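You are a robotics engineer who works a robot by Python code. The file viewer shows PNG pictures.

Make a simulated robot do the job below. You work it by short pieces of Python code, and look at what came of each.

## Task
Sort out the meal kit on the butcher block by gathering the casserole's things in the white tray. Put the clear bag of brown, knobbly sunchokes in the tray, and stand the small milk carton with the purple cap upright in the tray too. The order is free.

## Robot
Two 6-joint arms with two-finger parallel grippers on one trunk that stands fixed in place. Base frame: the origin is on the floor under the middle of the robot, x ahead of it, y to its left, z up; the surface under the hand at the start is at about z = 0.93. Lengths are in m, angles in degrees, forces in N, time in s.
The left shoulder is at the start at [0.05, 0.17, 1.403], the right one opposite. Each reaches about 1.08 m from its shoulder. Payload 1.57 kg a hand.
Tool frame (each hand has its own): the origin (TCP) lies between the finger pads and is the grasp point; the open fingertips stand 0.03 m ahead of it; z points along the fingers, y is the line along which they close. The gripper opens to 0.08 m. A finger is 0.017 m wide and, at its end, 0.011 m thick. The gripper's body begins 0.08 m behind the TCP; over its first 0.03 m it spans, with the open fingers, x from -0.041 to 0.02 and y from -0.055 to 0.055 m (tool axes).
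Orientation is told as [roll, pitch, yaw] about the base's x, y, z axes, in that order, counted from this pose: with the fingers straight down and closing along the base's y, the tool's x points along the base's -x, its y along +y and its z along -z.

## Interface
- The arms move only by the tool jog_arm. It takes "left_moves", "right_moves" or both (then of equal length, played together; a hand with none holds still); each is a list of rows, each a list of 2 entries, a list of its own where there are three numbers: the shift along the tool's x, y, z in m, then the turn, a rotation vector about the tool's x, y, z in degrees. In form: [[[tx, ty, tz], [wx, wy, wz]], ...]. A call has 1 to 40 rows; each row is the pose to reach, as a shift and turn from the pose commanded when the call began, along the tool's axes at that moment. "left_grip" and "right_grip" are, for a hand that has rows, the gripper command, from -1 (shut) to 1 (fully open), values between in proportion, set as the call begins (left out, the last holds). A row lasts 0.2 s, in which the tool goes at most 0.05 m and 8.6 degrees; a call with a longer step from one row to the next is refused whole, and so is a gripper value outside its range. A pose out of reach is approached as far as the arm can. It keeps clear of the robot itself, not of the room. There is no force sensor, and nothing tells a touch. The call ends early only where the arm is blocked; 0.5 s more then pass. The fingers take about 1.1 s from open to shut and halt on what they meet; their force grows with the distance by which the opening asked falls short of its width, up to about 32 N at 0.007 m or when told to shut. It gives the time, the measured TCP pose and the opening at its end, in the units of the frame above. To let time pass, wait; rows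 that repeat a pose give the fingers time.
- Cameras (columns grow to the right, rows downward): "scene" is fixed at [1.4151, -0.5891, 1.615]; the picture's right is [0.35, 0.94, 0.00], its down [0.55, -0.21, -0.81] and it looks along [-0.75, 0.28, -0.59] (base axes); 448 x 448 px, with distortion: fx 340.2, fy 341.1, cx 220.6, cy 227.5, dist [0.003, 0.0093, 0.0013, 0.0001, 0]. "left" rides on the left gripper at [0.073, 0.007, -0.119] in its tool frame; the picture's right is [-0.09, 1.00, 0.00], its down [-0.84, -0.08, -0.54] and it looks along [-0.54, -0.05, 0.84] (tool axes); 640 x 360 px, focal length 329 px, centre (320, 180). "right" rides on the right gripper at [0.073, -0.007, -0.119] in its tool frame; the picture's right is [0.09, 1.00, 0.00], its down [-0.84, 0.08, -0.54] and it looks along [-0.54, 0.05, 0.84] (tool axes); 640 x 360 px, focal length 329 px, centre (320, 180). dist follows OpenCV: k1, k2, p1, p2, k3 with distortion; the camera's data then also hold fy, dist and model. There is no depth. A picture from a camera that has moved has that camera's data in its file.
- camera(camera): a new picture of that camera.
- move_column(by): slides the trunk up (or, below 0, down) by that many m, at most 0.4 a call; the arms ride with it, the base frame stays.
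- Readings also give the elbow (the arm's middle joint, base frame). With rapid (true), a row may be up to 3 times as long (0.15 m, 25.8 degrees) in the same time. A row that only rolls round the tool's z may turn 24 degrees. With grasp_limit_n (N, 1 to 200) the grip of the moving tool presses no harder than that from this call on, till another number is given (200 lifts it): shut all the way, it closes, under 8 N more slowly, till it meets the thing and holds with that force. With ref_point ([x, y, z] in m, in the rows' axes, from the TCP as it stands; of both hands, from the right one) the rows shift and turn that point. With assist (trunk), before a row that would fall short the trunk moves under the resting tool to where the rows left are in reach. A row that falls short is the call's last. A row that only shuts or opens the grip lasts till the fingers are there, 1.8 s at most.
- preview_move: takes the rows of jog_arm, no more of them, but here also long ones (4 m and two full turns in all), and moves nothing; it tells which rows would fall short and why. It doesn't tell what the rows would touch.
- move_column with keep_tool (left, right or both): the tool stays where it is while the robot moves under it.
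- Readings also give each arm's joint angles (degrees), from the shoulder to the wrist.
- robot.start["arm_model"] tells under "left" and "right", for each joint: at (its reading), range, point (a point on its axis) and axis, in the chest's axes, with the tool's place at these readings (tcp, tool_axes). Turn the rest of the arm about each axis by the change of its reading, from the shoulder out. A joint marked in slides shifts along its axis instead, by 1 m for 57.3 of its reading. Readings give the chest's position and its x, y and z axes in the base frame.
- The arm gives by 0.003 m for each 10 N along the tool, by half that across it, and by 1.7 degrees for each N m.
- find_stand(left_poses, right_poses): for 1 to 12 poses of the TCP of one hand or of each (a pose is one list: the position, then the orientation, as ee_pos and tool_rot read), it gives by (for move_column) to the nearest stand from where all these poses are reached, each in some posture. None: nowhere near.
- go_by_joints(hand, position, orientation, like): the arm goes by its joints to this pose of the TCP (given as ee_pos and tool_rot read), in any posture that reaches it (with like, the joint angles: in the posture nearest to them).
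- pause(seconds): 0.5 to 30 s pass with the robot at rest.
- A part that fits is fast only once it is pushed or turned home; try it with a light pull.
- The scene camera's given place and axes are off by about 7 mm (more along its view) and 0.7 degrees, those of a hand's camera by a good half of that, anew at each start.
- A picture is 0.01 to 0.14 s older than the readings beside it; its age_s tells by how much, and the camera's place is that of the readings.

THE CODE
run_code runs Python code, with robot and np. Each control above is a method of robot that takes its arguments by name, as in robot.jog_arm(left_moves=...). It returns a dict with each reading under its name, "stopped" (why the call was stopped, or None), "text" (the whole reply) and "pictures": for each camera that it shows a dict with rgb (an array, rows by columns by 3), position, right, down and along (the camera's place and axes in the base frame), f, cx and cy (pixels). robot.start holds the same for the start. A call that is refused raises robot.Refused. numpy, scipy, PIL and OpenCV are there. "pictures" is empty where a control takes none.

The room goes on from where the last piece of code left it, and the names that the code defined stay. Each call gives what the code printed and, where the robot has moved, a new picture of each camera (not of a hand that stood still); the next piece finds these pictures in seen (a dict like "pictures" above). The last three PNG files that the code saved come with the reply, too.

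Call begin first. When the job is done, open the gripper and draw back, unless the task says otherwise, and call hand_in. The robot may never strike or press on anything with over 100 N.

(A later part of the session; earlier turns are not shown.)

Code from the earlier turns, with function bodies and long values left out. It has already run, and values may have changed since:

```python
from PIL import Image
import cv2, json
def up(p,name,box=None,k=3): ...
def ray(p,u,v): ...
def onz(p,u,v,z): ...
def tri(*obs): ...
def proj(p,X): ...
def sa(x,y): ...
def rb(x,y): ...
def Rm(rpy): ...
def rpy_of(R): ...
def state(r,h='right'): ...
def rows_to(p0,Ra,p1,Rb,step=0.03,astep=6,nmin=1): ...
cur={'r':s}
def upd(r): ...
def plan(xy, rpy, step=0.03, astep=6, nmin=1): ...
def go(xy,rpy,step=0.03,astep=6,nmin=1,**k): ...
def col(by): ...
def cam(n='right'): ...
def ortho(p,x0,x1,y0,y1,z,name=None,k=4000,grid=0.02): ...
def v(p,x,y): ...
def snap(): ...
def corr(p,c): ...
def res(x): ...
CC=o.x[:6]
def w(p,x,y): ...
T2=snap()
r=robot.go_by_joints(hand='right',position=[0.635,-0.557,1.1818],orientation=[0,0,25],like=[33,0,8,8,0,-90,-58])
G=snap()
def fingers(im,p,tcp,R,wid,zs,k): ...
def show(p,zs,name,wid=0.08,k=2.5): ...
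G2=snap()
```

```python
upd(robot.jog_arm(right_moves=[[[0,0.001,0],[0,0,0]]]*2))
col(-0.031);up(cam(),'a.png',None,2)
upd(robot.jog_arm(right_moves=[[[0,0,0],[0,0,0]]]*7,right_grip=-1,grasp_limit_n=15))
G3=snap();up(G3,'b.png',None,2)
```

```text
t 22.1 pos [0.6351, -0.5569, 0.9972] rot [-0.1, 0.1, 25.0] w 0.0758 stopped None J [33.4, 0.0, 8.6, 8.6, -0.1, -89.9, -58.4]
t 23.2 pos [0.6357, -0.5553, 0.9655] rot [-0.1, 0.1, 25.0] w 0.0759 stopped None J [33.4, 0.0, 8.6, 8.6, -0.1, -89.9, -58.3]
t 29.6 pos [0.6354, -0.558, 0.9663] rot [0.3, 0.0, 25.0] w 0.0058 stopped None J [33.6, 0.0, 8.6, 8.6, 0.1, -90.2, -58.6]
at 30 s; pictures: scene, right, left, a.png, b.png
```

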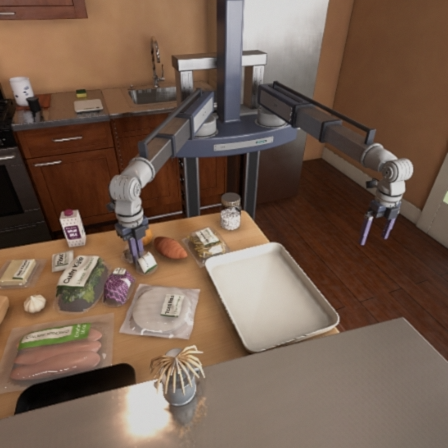

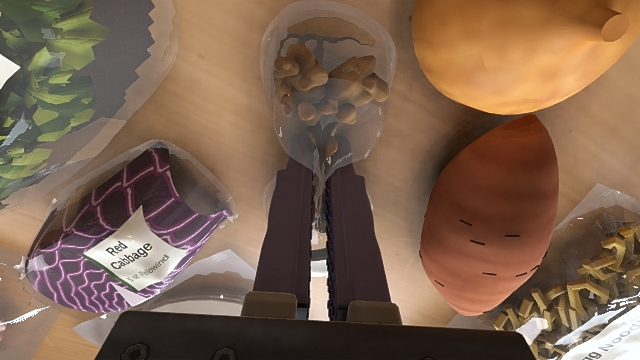

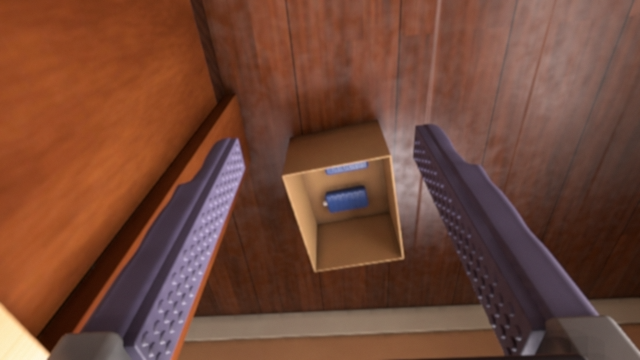

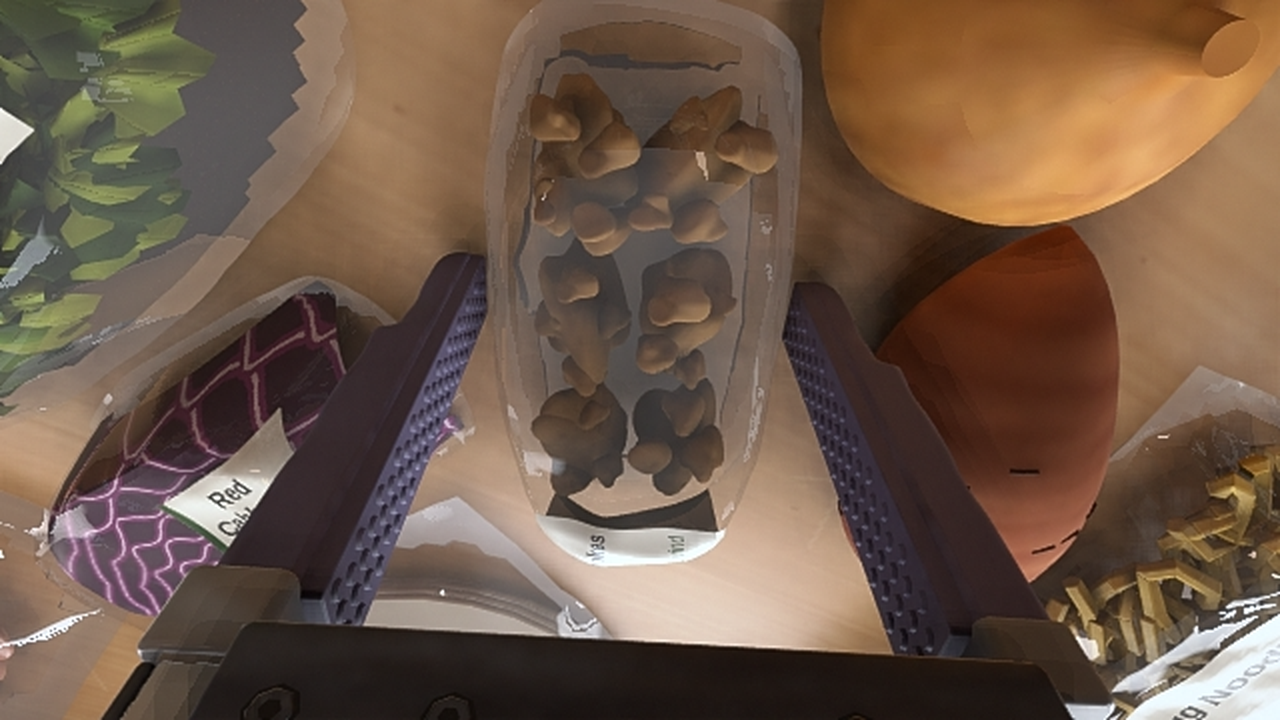

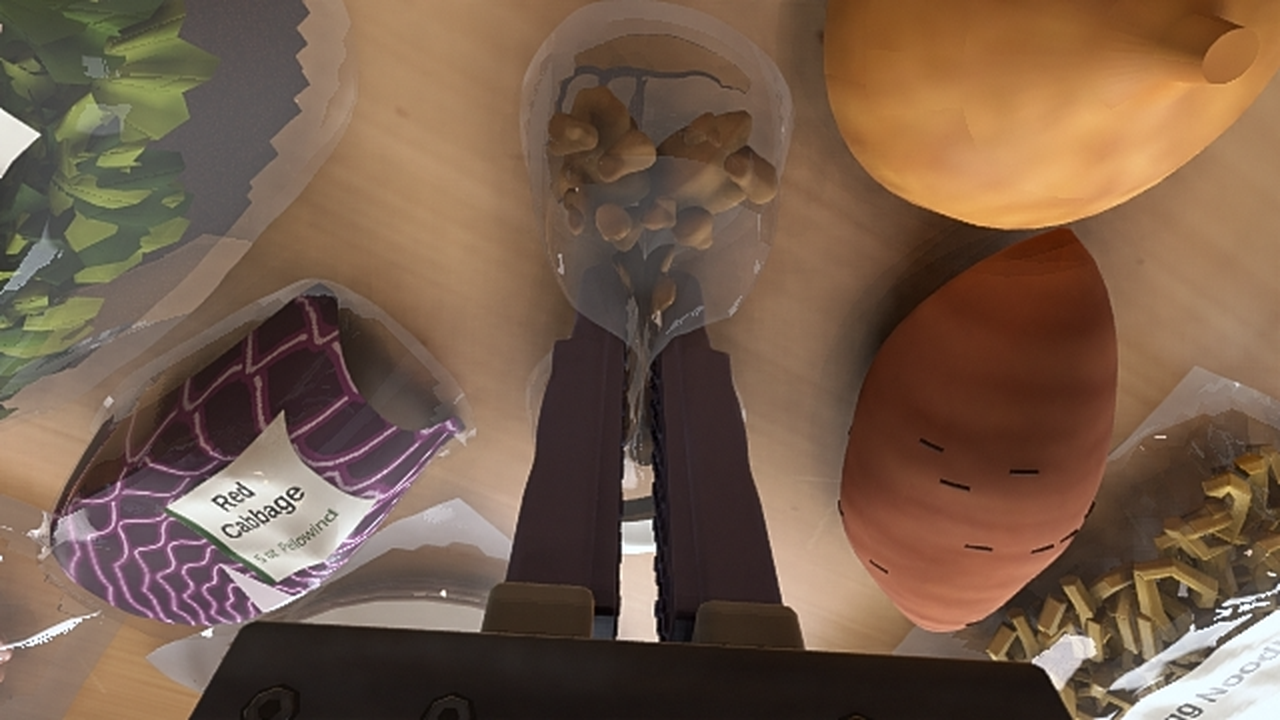

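```python
col(0.03);up(cam(),'a.png',None,2);up(cam('scene'),'b.png',(80,190,240,310),7)
```

```text
t 32.0 pos [0.6352, -0.5567, 0.995] rot [0.3, 0.0, 25.0] w 0.0054 stopped None J [33.5, 0.0, 8.6, 8.6, 0.1, -90.2, -58.5]
at 33 s; pictures: scene, right, left, a.png, b.png
```

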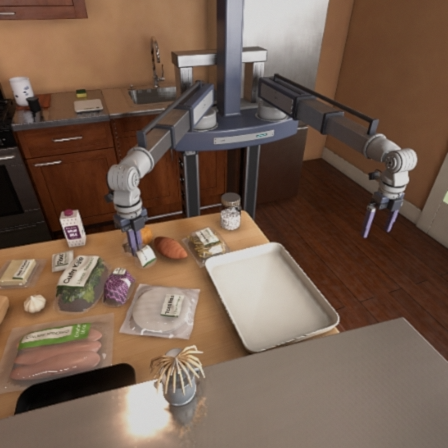

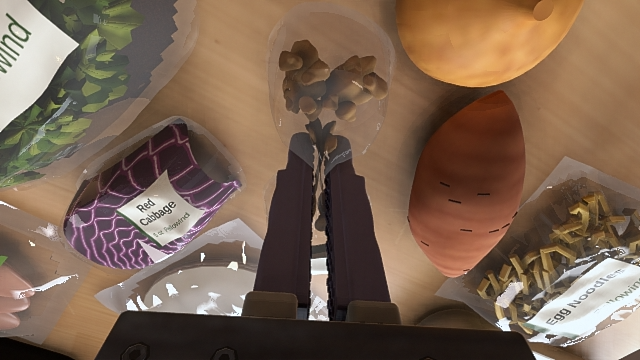

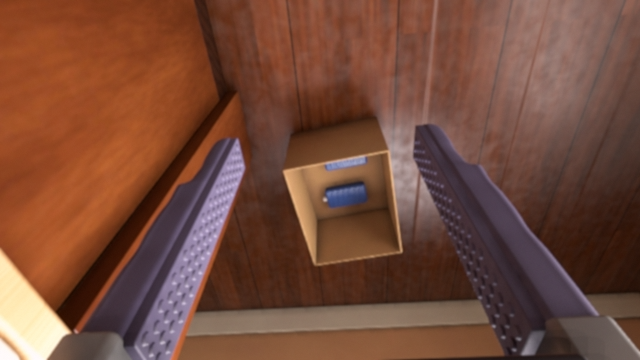

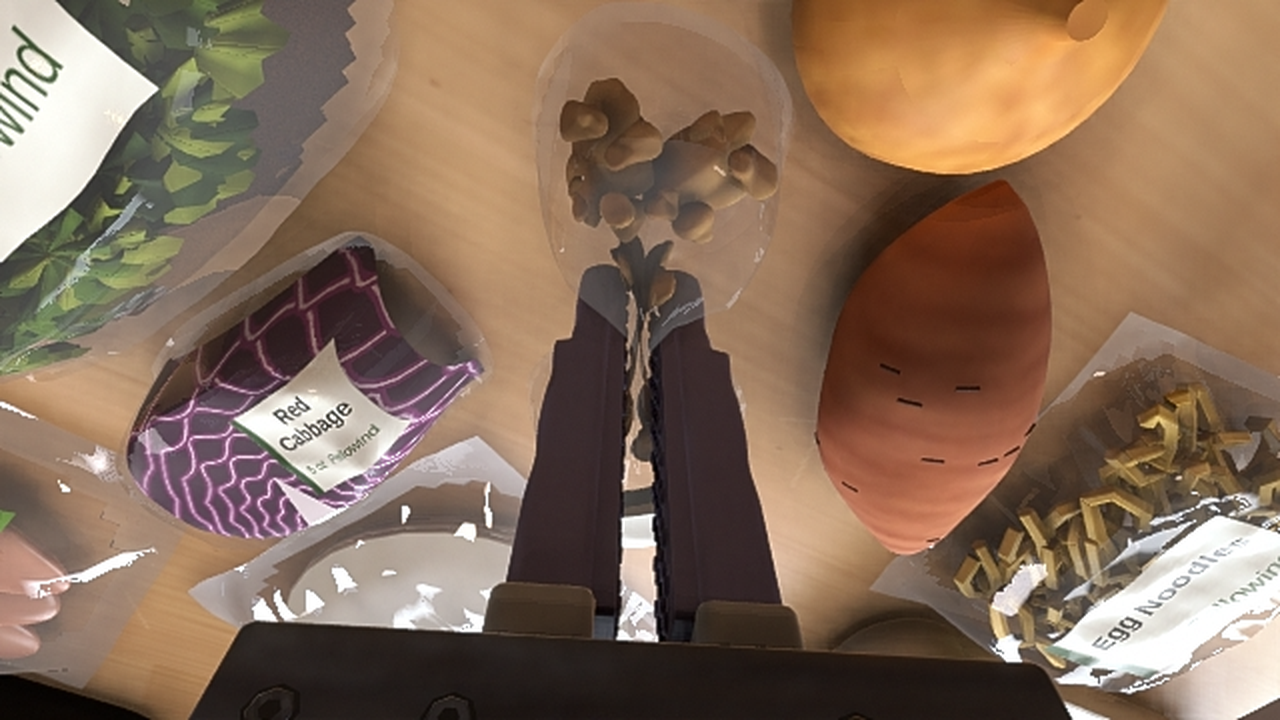

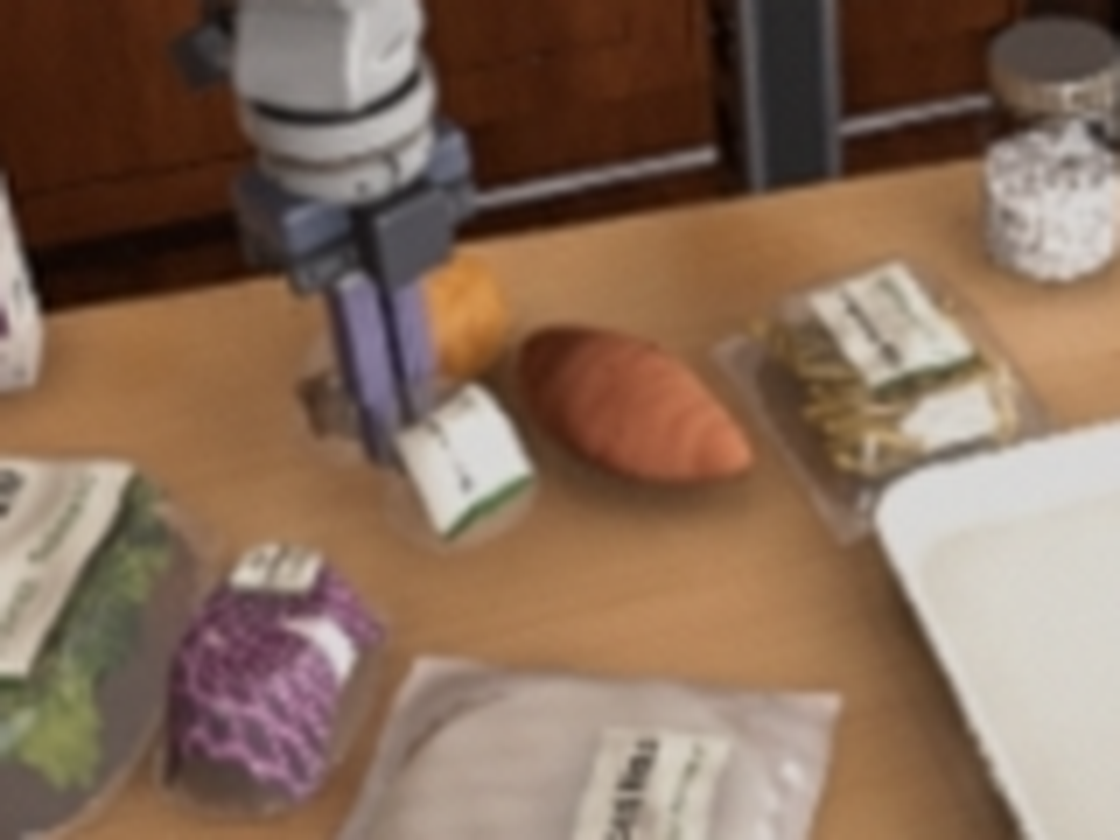

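```python
def flat_rows(xy,yaw,step=0.02,astep=5,ease=True):
    r=cur['r'];p0=np.array(r['right_ee_pos']);y0=r['right_tool_rot'][2];Ra=Rm([0,0,y0])
    d=Ra.T@np.array([xy[0]-p0[0],xy[1]-p0[1],0]);d[2]=0;a=-(yaw-y0)
    n=int(max(2,np.ceil(np.linalg.norm(d)/step),np.ceil(abs(a)/astep)))
    fs=[(1-np.cos(np.pi*i/n))/2 if ease else i/n for i in range(1,n+1)]
    return [[(d*f).tolist(),[0,0,float(a*f)]] for f in fs]
def flat(xy,yaw,**k):
    rows=flat_rows(xy,yaw,**k);t=robot.preview_move(right_moves=rows)['text']
    if 'every row' not in t: print('NOT MOVED',t);return
    return upd(robot.jog_arm(right_moves=rows))
col(0.075)
flat([0.905,-0.262],90)
P=snap();up(P,'a.png',None,2)
```

```text
t 37.2 pos [0.6341, -0.5585, 1.0718] rot [0.2, 0.0, 25.0] w 0.006 stopped None J [33.5, 0.0, 8.6, 8.6, 0.1, -90.2, -58.5]
t 42.5 pos [0.907, -0.2598, 1.0705] rot [0.2, 0.0, 90.2] w 0.006 stopped None J [6.1, 0.0, 13.2, 13.2, 0.1, -90.2, -96.2]
at 43 s; pictures: scene, right, left, a.png
```

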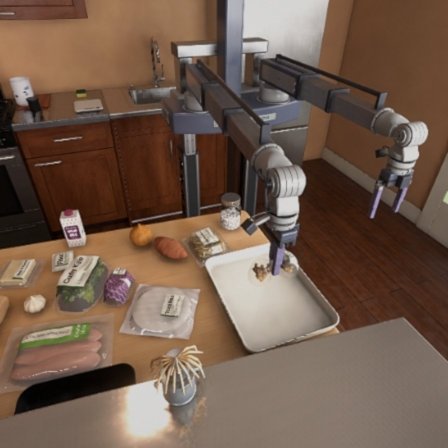

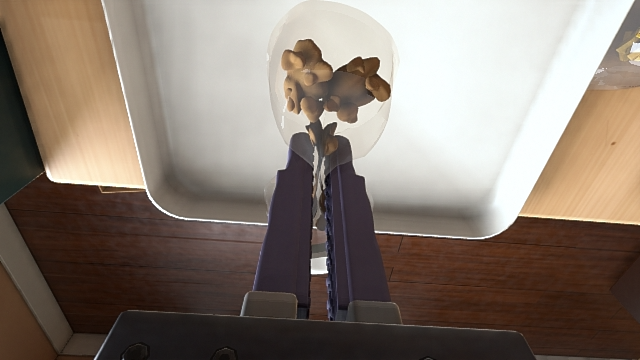

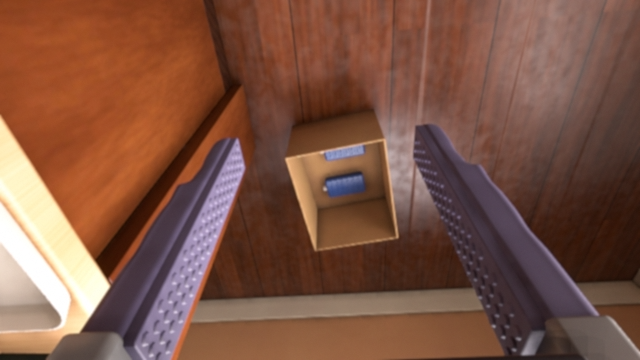

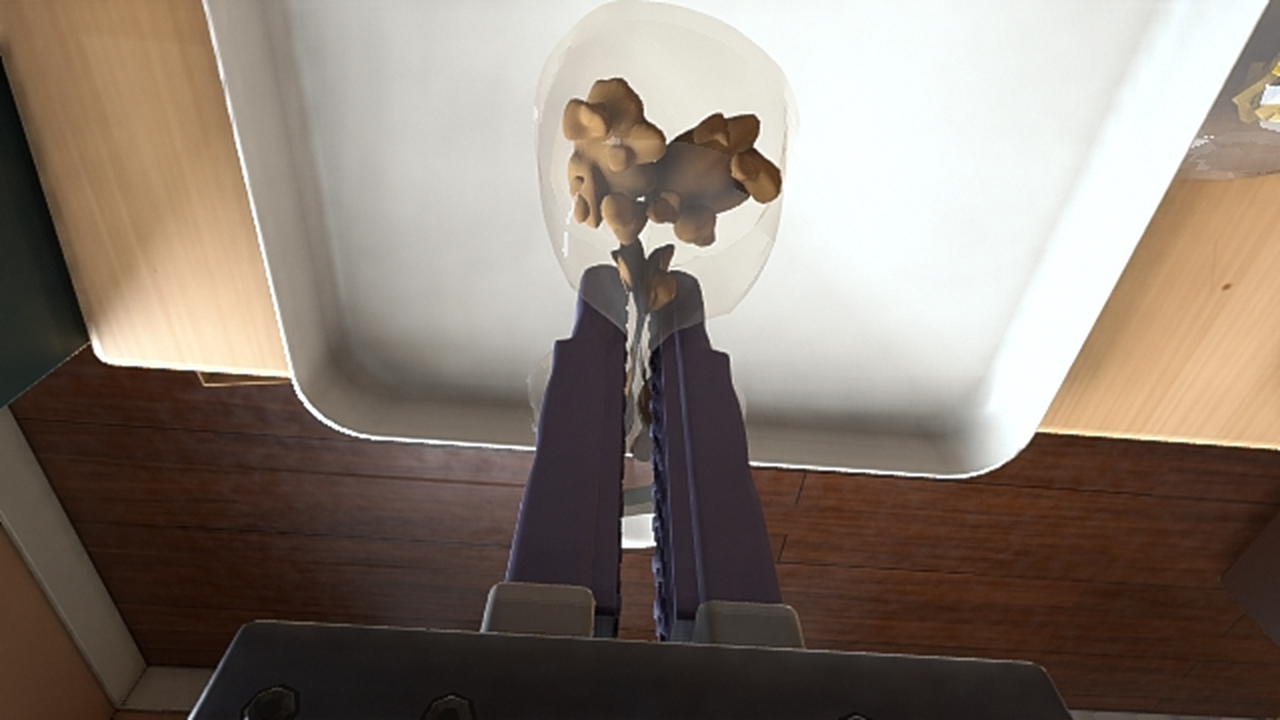

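```python
print([onz(*w(P,*(np.array(q)*1.25)),0.965).round(3) for q in [(360,436),(950,477),(1040,430),(1270,0),(290,380),(203,0)]])
col(-0.07);col(-0.028);up(cam(),'a.png',None,2)
```

```text
[array([ 1.014, -0.146,  0.965]), array([ 0.751, -0.146,  0.965]), array([ 0.722, -0.176,  0.965]), array([ 0.724, -0.34 ,  0.965]), array([ 1.038, -0.173,  0.965]), array([ 1.037, -0.31 ,  0.965])]
t 47.6 pos [0.9044, -0.2608, 0.9994] rot [0.1, 0.0, 90.2] w 0.006 stopped None J [6.1, 0.0, 13.2, 13.2, 0.1, -90.2, -96.2]
t 48.7 pos [0.9049, -0.2602, 0.9729] rot [0.1, 0.0, 90.2] w 0.006 stopped None J [6.1, 0.0, 13.2, 13.2, 0.1, -90.2, -96.2]
at 49 s; pictures: scene, right, left, a.png
```

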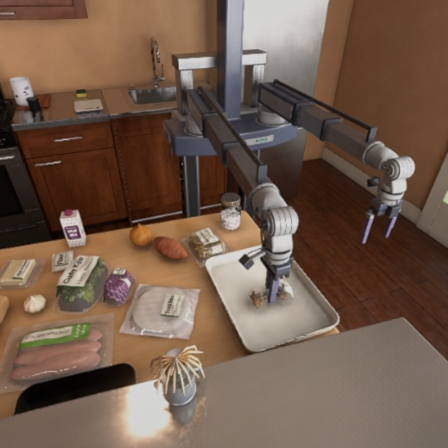

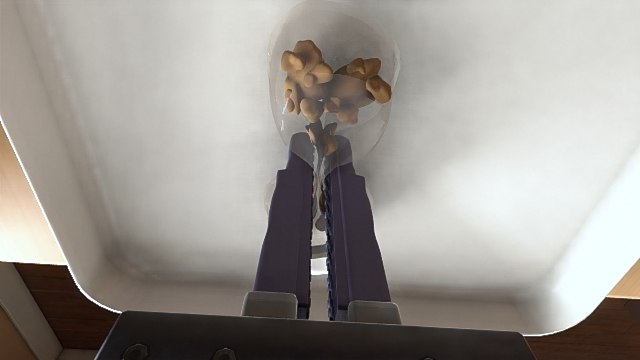

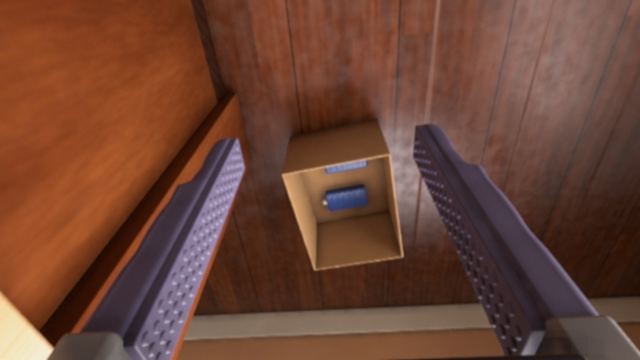

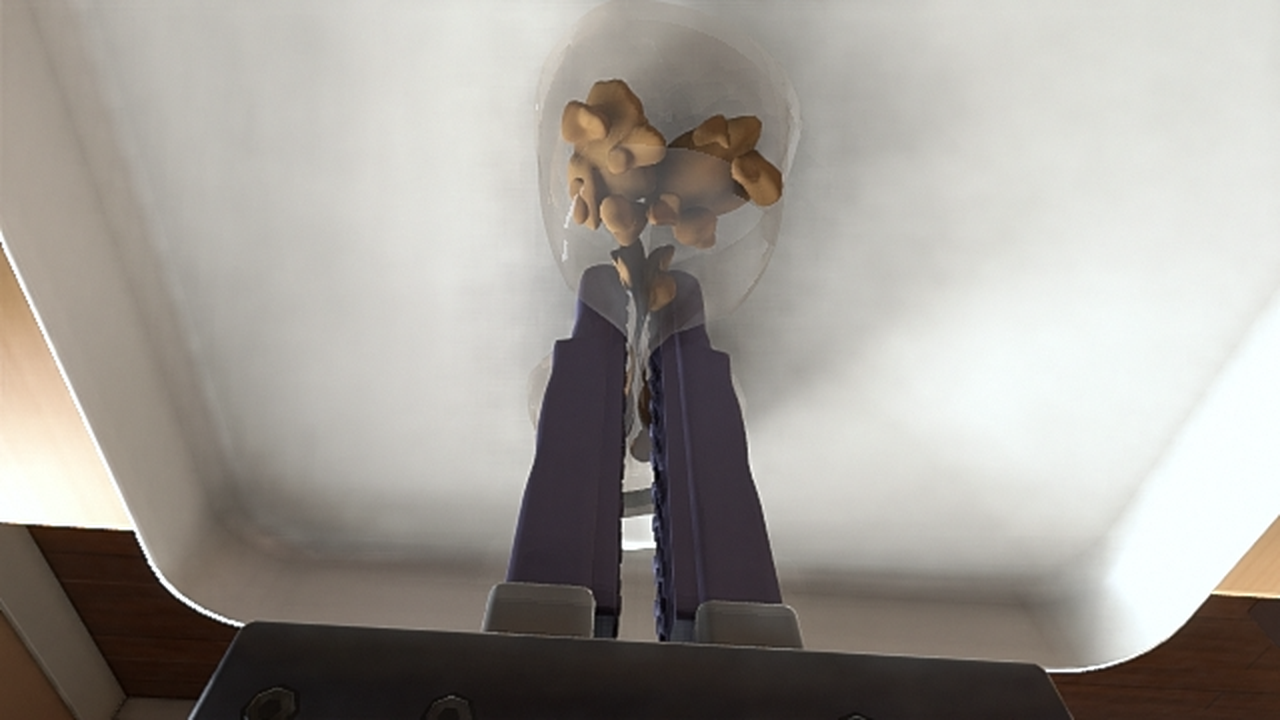

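```python
col(-0.003)
Z=[[0,0,0],[0,0,0]]
for g in (-0.4,0.2,1.0): upd(robot.jog_arm(right_moves=[Z]*3,right_grip=g))
up(cam(),'a.png',None,2)
col(0.05);col(0.10)
```

```text
t 53.0 pos [0.9038, -0.261, 0.9698] rot [0.1, 0.0, 90.2] w 0.006 stopped None J [6.1, 0.0, 13.2, 13.2, 0.1, -90.2, -96.2]
t 54.3 pos [0.9035, -0.2605, 0.9694] rot [0.2, 0.0, 90.2] w 0.0235 stopped None J [6.0, 0.0, 13.2, 13.2, 0.1, -90.2, -96.2]
t 55.7 pos [0.9035, -0.2614, 0.9695] rot [-0.2, 0.2, 90.2] w 0.0477 stopped None J [6.1, 0.0, 13.1, 13.1, -0.1, -89.8, -96.2]
t 57.1 pos [0.9051, -0.2601, 0.9697] rot [-0.2, 0.2, 90.2] w 0.0801 stopped None J [6.0, 0.0, 13.1, 13.1, -0.1, -89.9, -96.2]
t 58.3 pos [0.9049, -0.2611, 1.0194] rot [-0.2, 0.1, 90.2] w 0.0801 stopped None J [6.0, 0.0, 13.1, 13.1, 0.0, -89.8, -96.2]
t 60.0 pos [0.9053, -0.2609, 1.1197] rot [-0.2, 0.1, 90.2] w 0.0801 stopped None J [6.0, 0.0, 13.1, 13.1, 0.0, -89.9, -96.2]
at 60 s; pictures: scene, right, left, a.png
```

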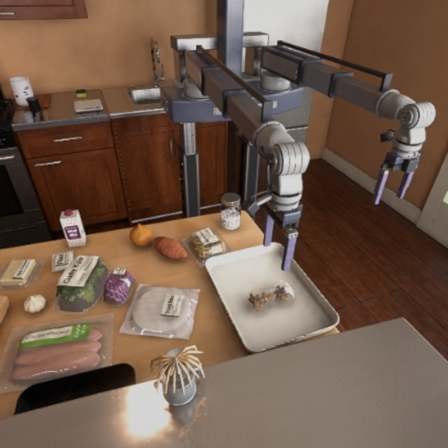

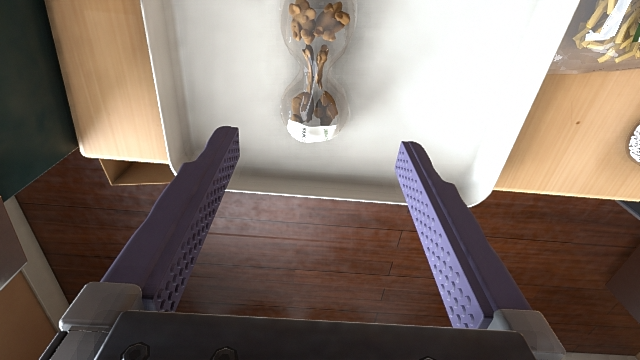

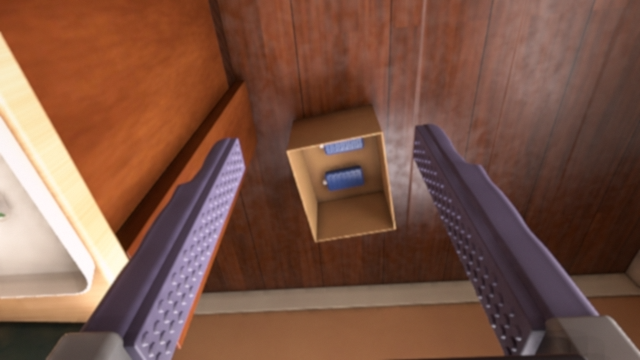

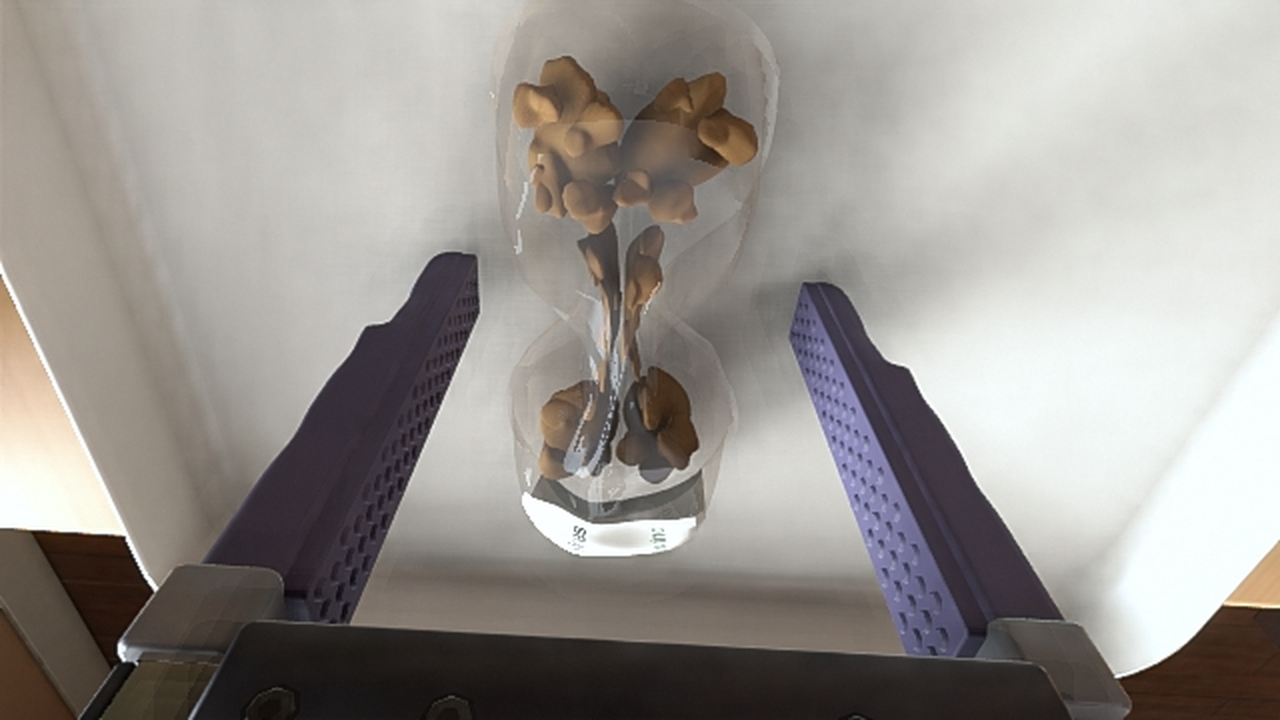

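```python
flat([0.4678,-0.725],-7.5,step=0.025,astep=4)
col(-0.035)
K=snap();show(K,[1.03,0.98],'a.png')
```

```text
t 65.5 pos [0.4643, -0.7241, 1.1196] rot [0.2, 0.2, -7.4] w 0.0801 stopped None J [53.1, 0.0, 8.4, 8.4, 0.0, -90.2, -45.7]
t 66.4 pos [0.465, -0.7231, 1.084] rot [0.2, 0.2, -7.3] w 0.0801 stopped None J [53.1, 0.0, 8.3, 8.3, 0.0, -90.2, -45.7]
at 66 s; pictures: scene, right, left, a.png
```

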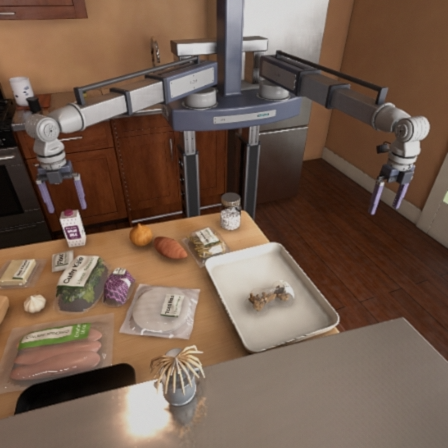

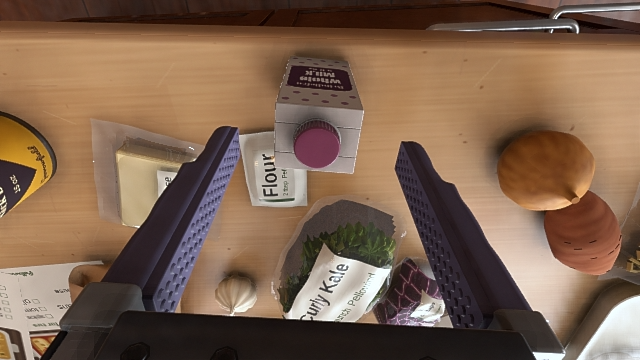

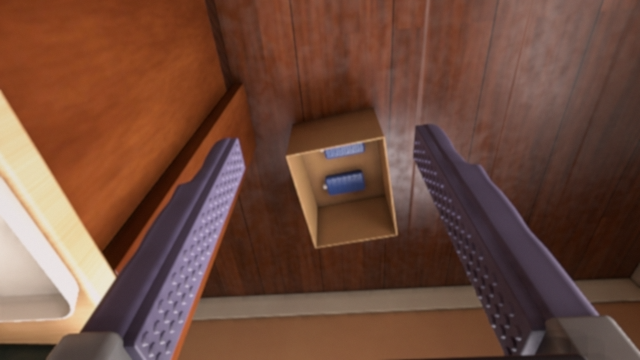

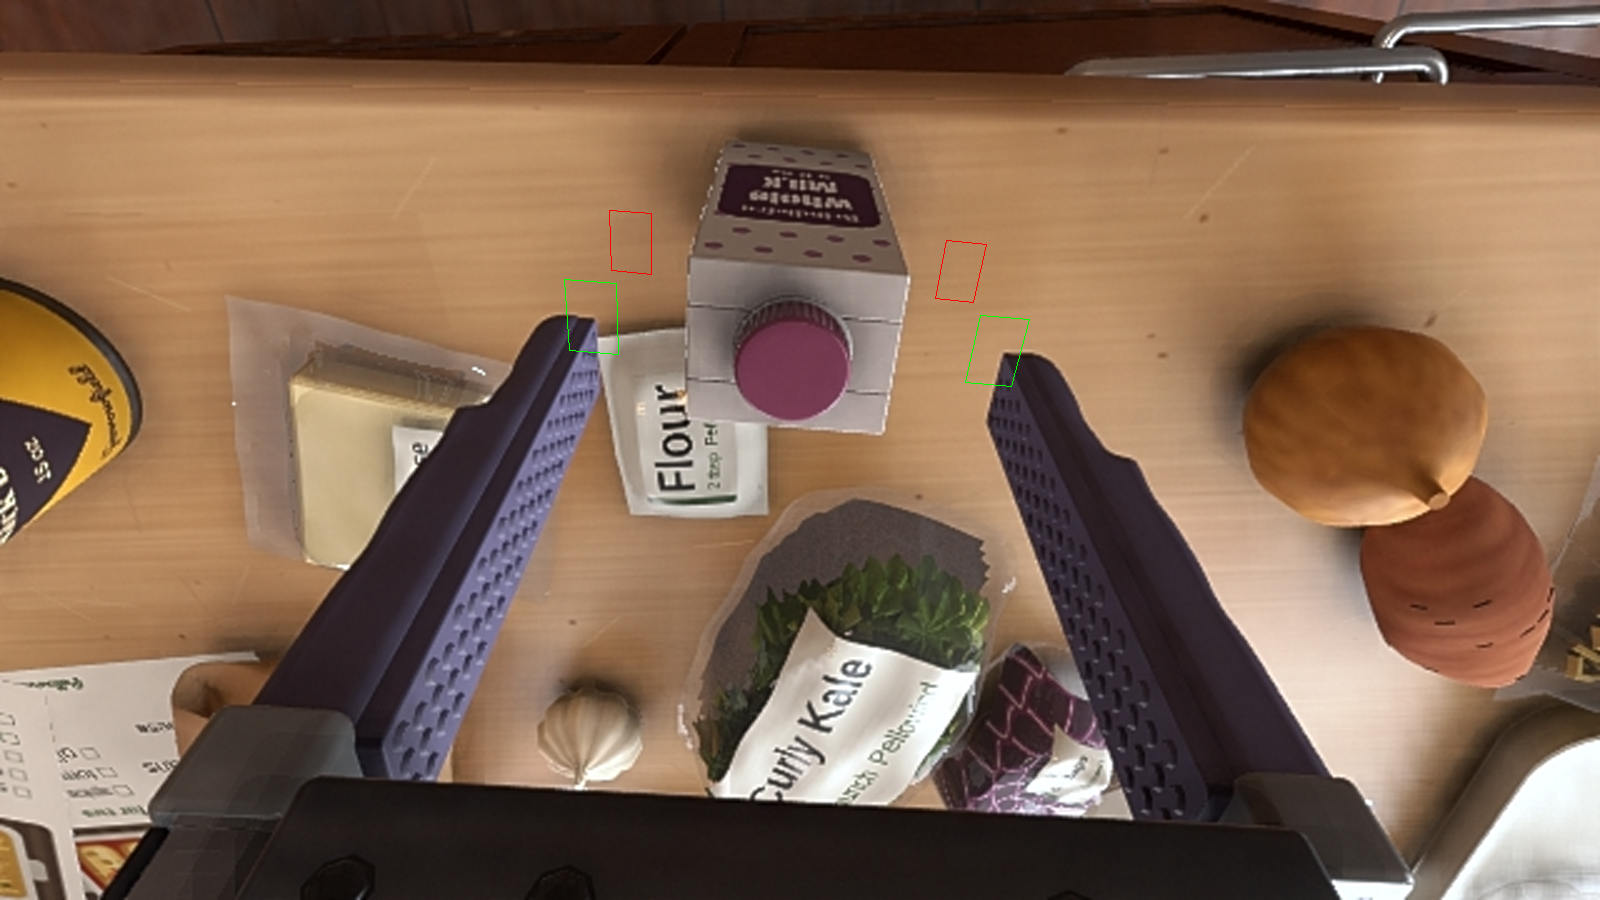

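```python
cs=np.array([onz(*w(K,*q),1.0305) for q in [(689,256),(909,275),(885,434),(686,417)]]);print(cs.round(4),cs.mean(0),K['tcp'])
d=K['R'].T@(cs.mean(0)-K['tcp']);print(d)
upd(robot.jog_arm(right_moves=[[[float(d[0]),float(d[1]),0],[0,0,0]]]*2))
col(-0.084)
upd(robot.jog_arm(right_moves=[Z]*7,right_grip=-1,grasp_limit_n=8))
K2=snap();up(K2,'a.png',None,2)
```

```text
[[ 0.4457 -0.7452  1.0305]
 [ 0.4516 -0.6986  1.0305]
 [ 0.4916 -0.7029  1.0305]
 [ 0.4851 -0.7503  1.0305]] [ 0.46849541 -0.72426075  1.0305    ] [ 0.465  -0.7231  1.084 ]
[-0.0038013  -0.0008939   0.05348426]
t 67.0 pos [0.4693, -0.7243, 1.0848] rot [0.2, 0.2, -7.4] w 0.0801 stopped None J [52.9, 0.0, 8.4, 8.4, 0.0, -90.2, -45.5]
t 68.5 pos [0.4673, -0.7236, 0.9998] rot [0.2, 0.2, -7.4] w 0.0801 stopped None J [52.9, 0.0, 8.4, 8.4, 0.0, -90.2, -45.5]
t 72.5 pos [0.4676, -0.7239, 0.9997] rot [0.1, 0.2, -7.9] w 0.0468 stopped None J [52.9, 0.0, 8.4, 8.4, -0.1, -90.1, -45.1]
at 72 s; pictures: scene, right, left, a.png
```

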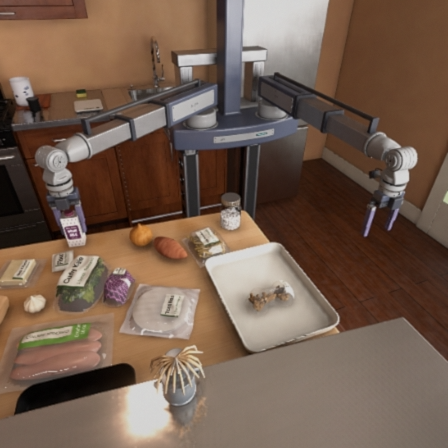

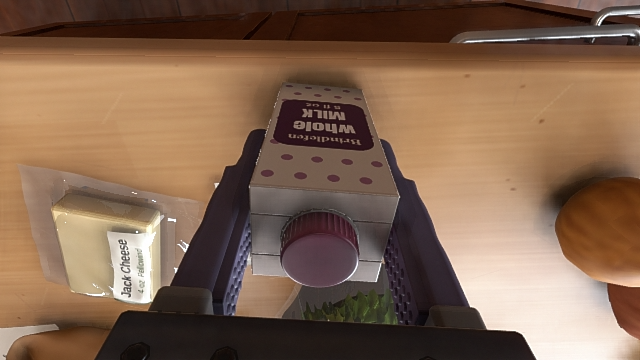

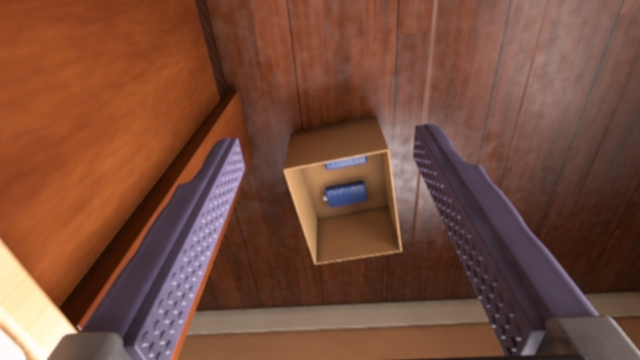

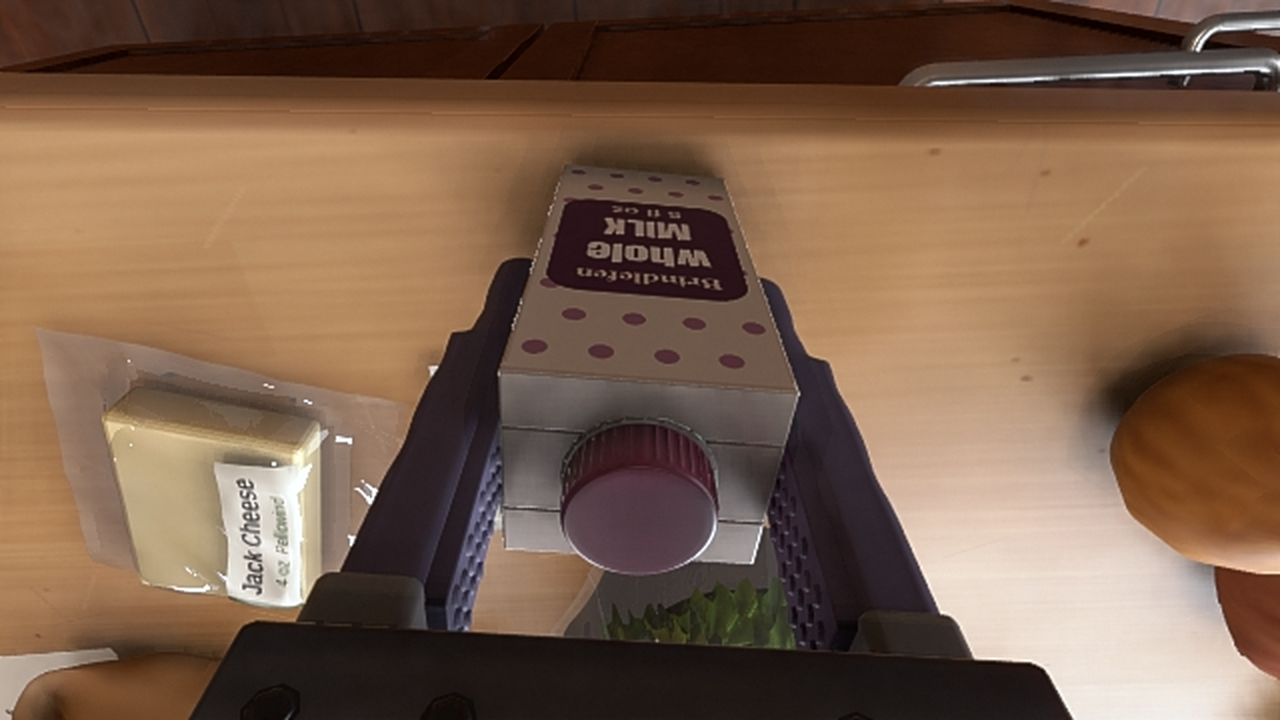

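```python
col(0.02);col(0.11)
K3=snap();up(K3,'a.png',None,2)
```

```text
t 73.2 pos [0.4689, -0.7249, 1.0222] rot [0.1, 0.2, -7.9] w 0.0468 stopped None J [52.9, 0.0, 8.4, 8.4, -0.1, -90.2, -45.1]
t 75.0 pos [0.4687, -0.7247, 1.1308] rot [0.1, 0.2, -7.9] w 0.0468 stopped None J [52.9, 0.0, 8.4, 8.4, -0.1, -90.1, -45.1]
at 75 s; pictures: scene, right, left, a.png
```

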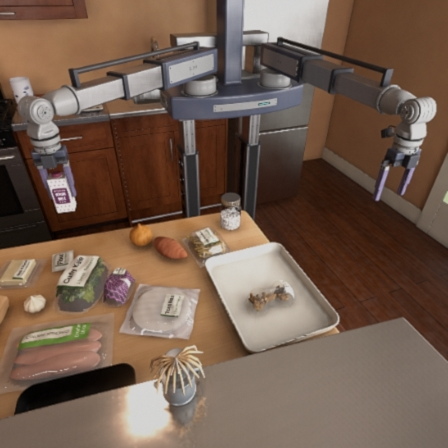

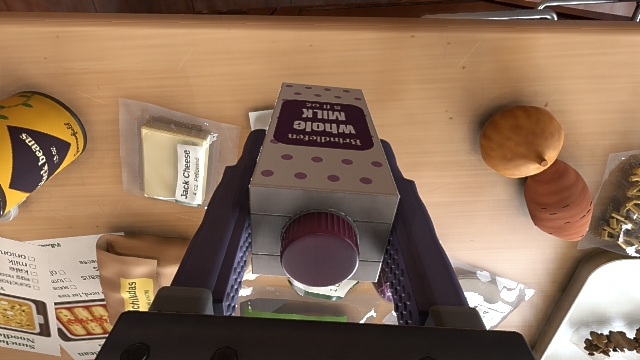

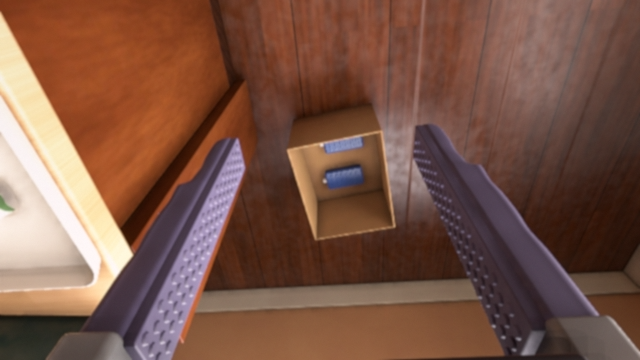

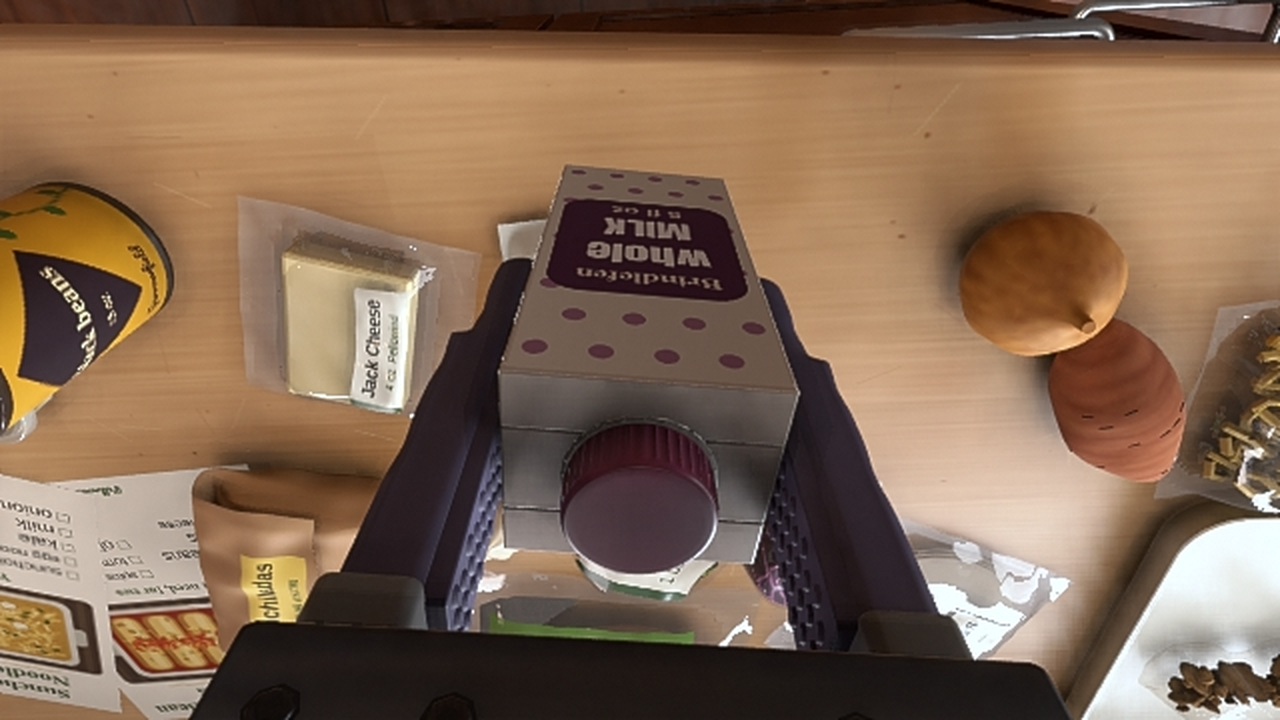

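```python
flat([0.797,-0.262],0,step=0.02)
col(-0.09);col(-0.028)
K4=snap();up(K4,'a.png',None,2);up(cam('scene'),'b.png',(190,200,350,360),6)
```

```text
t 81.2 pos [0.7957, -0.2605, 1.1308] rot [0.1, 0.2, 0.3] w 0.0468 stopped None J [6.9, 0.0, 10.0, 10.0, 0.1, -90.0, -7.2]
t 82.8 pos [0.7972, -0.2597, 1.0415] rot [0.1, 0.1, 0.3] w 0.0468 stopped None J [6.9, 0.0, 10.0, 10.0, 0.1, -90.0, -7.2]
t 83.9 pos [0.7956, -0.2595, 1.0124] rot [0.1, 0.2, 0.3] w 0.0468 stopped None J [6.9, 0.0, 10.0, 10.0, 0.1, -90.0, -7.2]
at 84 s; pictures: scene, right, left, a.png, b.png
```

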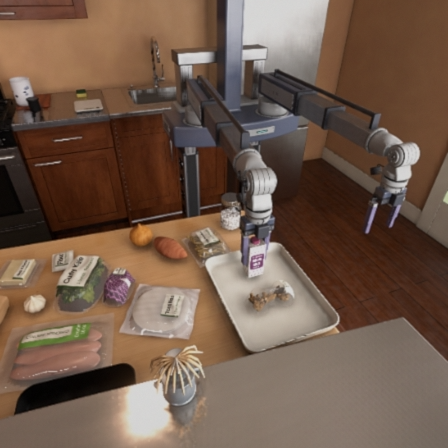

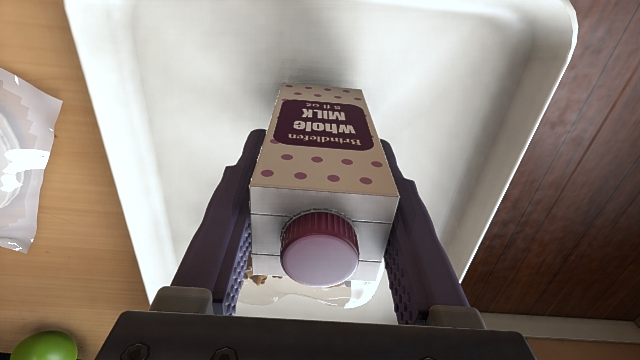

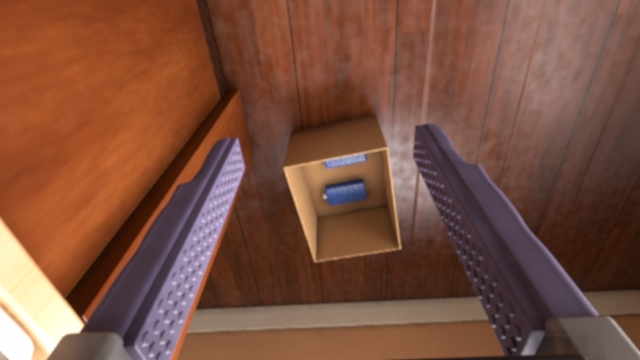

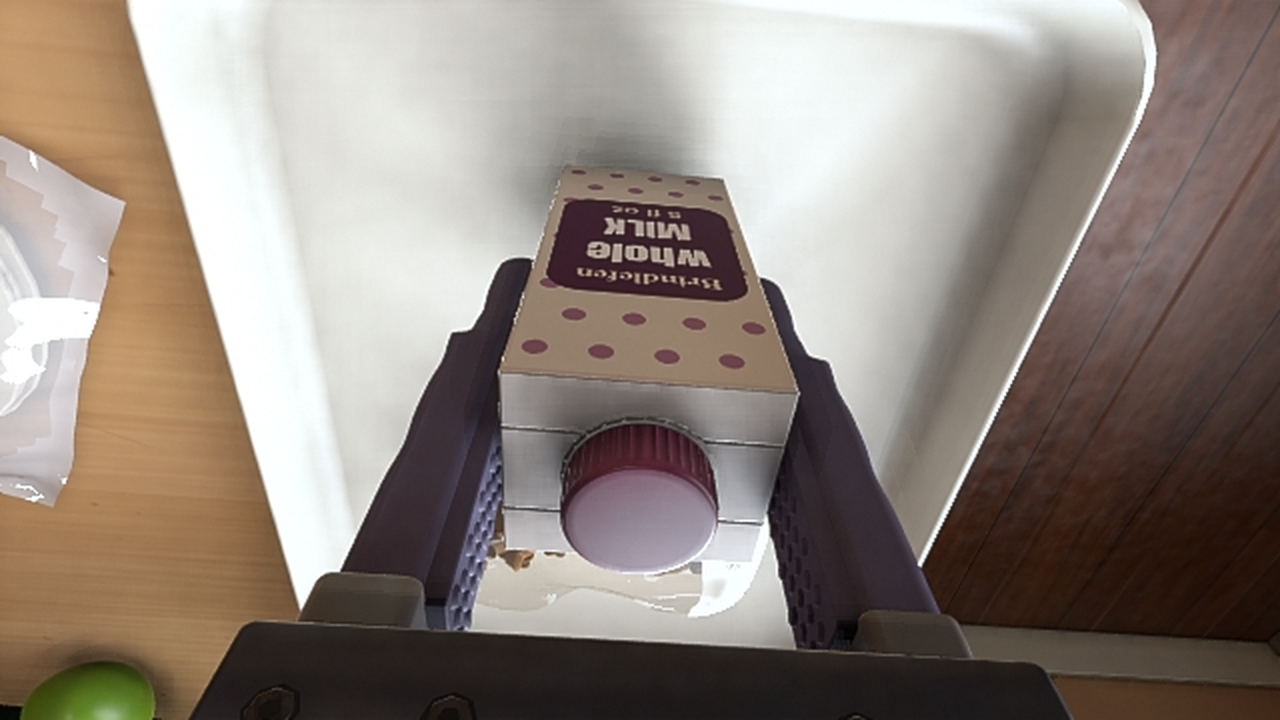

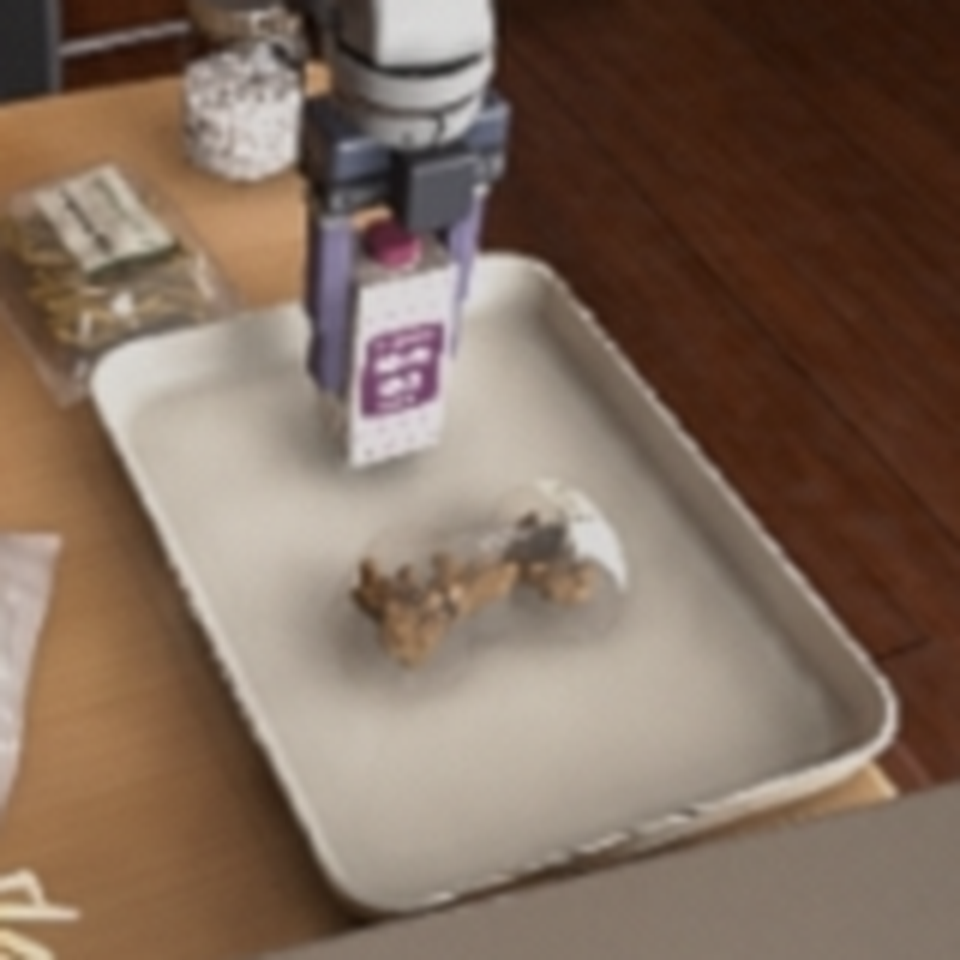

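```python
def g(p): return cv2.cvtColor(np.asarray(p['rgb']).astype(np.uint8),cv2.COLOR_RGB2GRAY).astype(np.float32)
def shift(a,b,box=(262,150,378,272)):
    x0,y0,x1,y1=box
    A_=g(a)[y0:y1,x0:x1];B_=g(b)[y0:y1,x0:x1]
    M=np.eye(2,3,dtype=np.float32)
    _,M=cv2.findTransformECC(A_,B_,M,cv2.MOTION_TRANSLATION);return M[:,2]
for i in range(6):
    r=robot.move_column(by=-0.002);cur['r']=r;p=cam();sh=shift(K4,p)
    print(r['right_ee_pos'],r['right_tool_rot'],r['chest position'][2],round(r['right_ee_pos'][2]-r['left_ee_pos'][2],4),r['stopped'],sh.round(2))
    if np.linalg.norm(sh)>0.5: break
```

```text
[0.7974, -0.2591, 1.0117] [0.1, 0.2, 0.3] 1.2307 0.0009 None [0.02 0.02]
[0.7955, -0.2599, 1.01] [0.1, 0.2, 0.3] 1.2299 0.001 None [-0.01  0.  ]
[0.7959, -0.2609, 1.0068] [0.1, 0.2, 0.3] 1.2276 -0.0003 None [-0. -0.]
[0.7954, -0.2591, 1.0039] [0.1, 0.2, 0.3] 1.2262 -0.0008 None [-0.    0.01]
[0.7959, -0.2599, 1.0029] [0.0, 0.1, 0.3] 1.2231 -0.0009 None [-0.15  1.33]
at 87 s; pictures: scene, right, left
```

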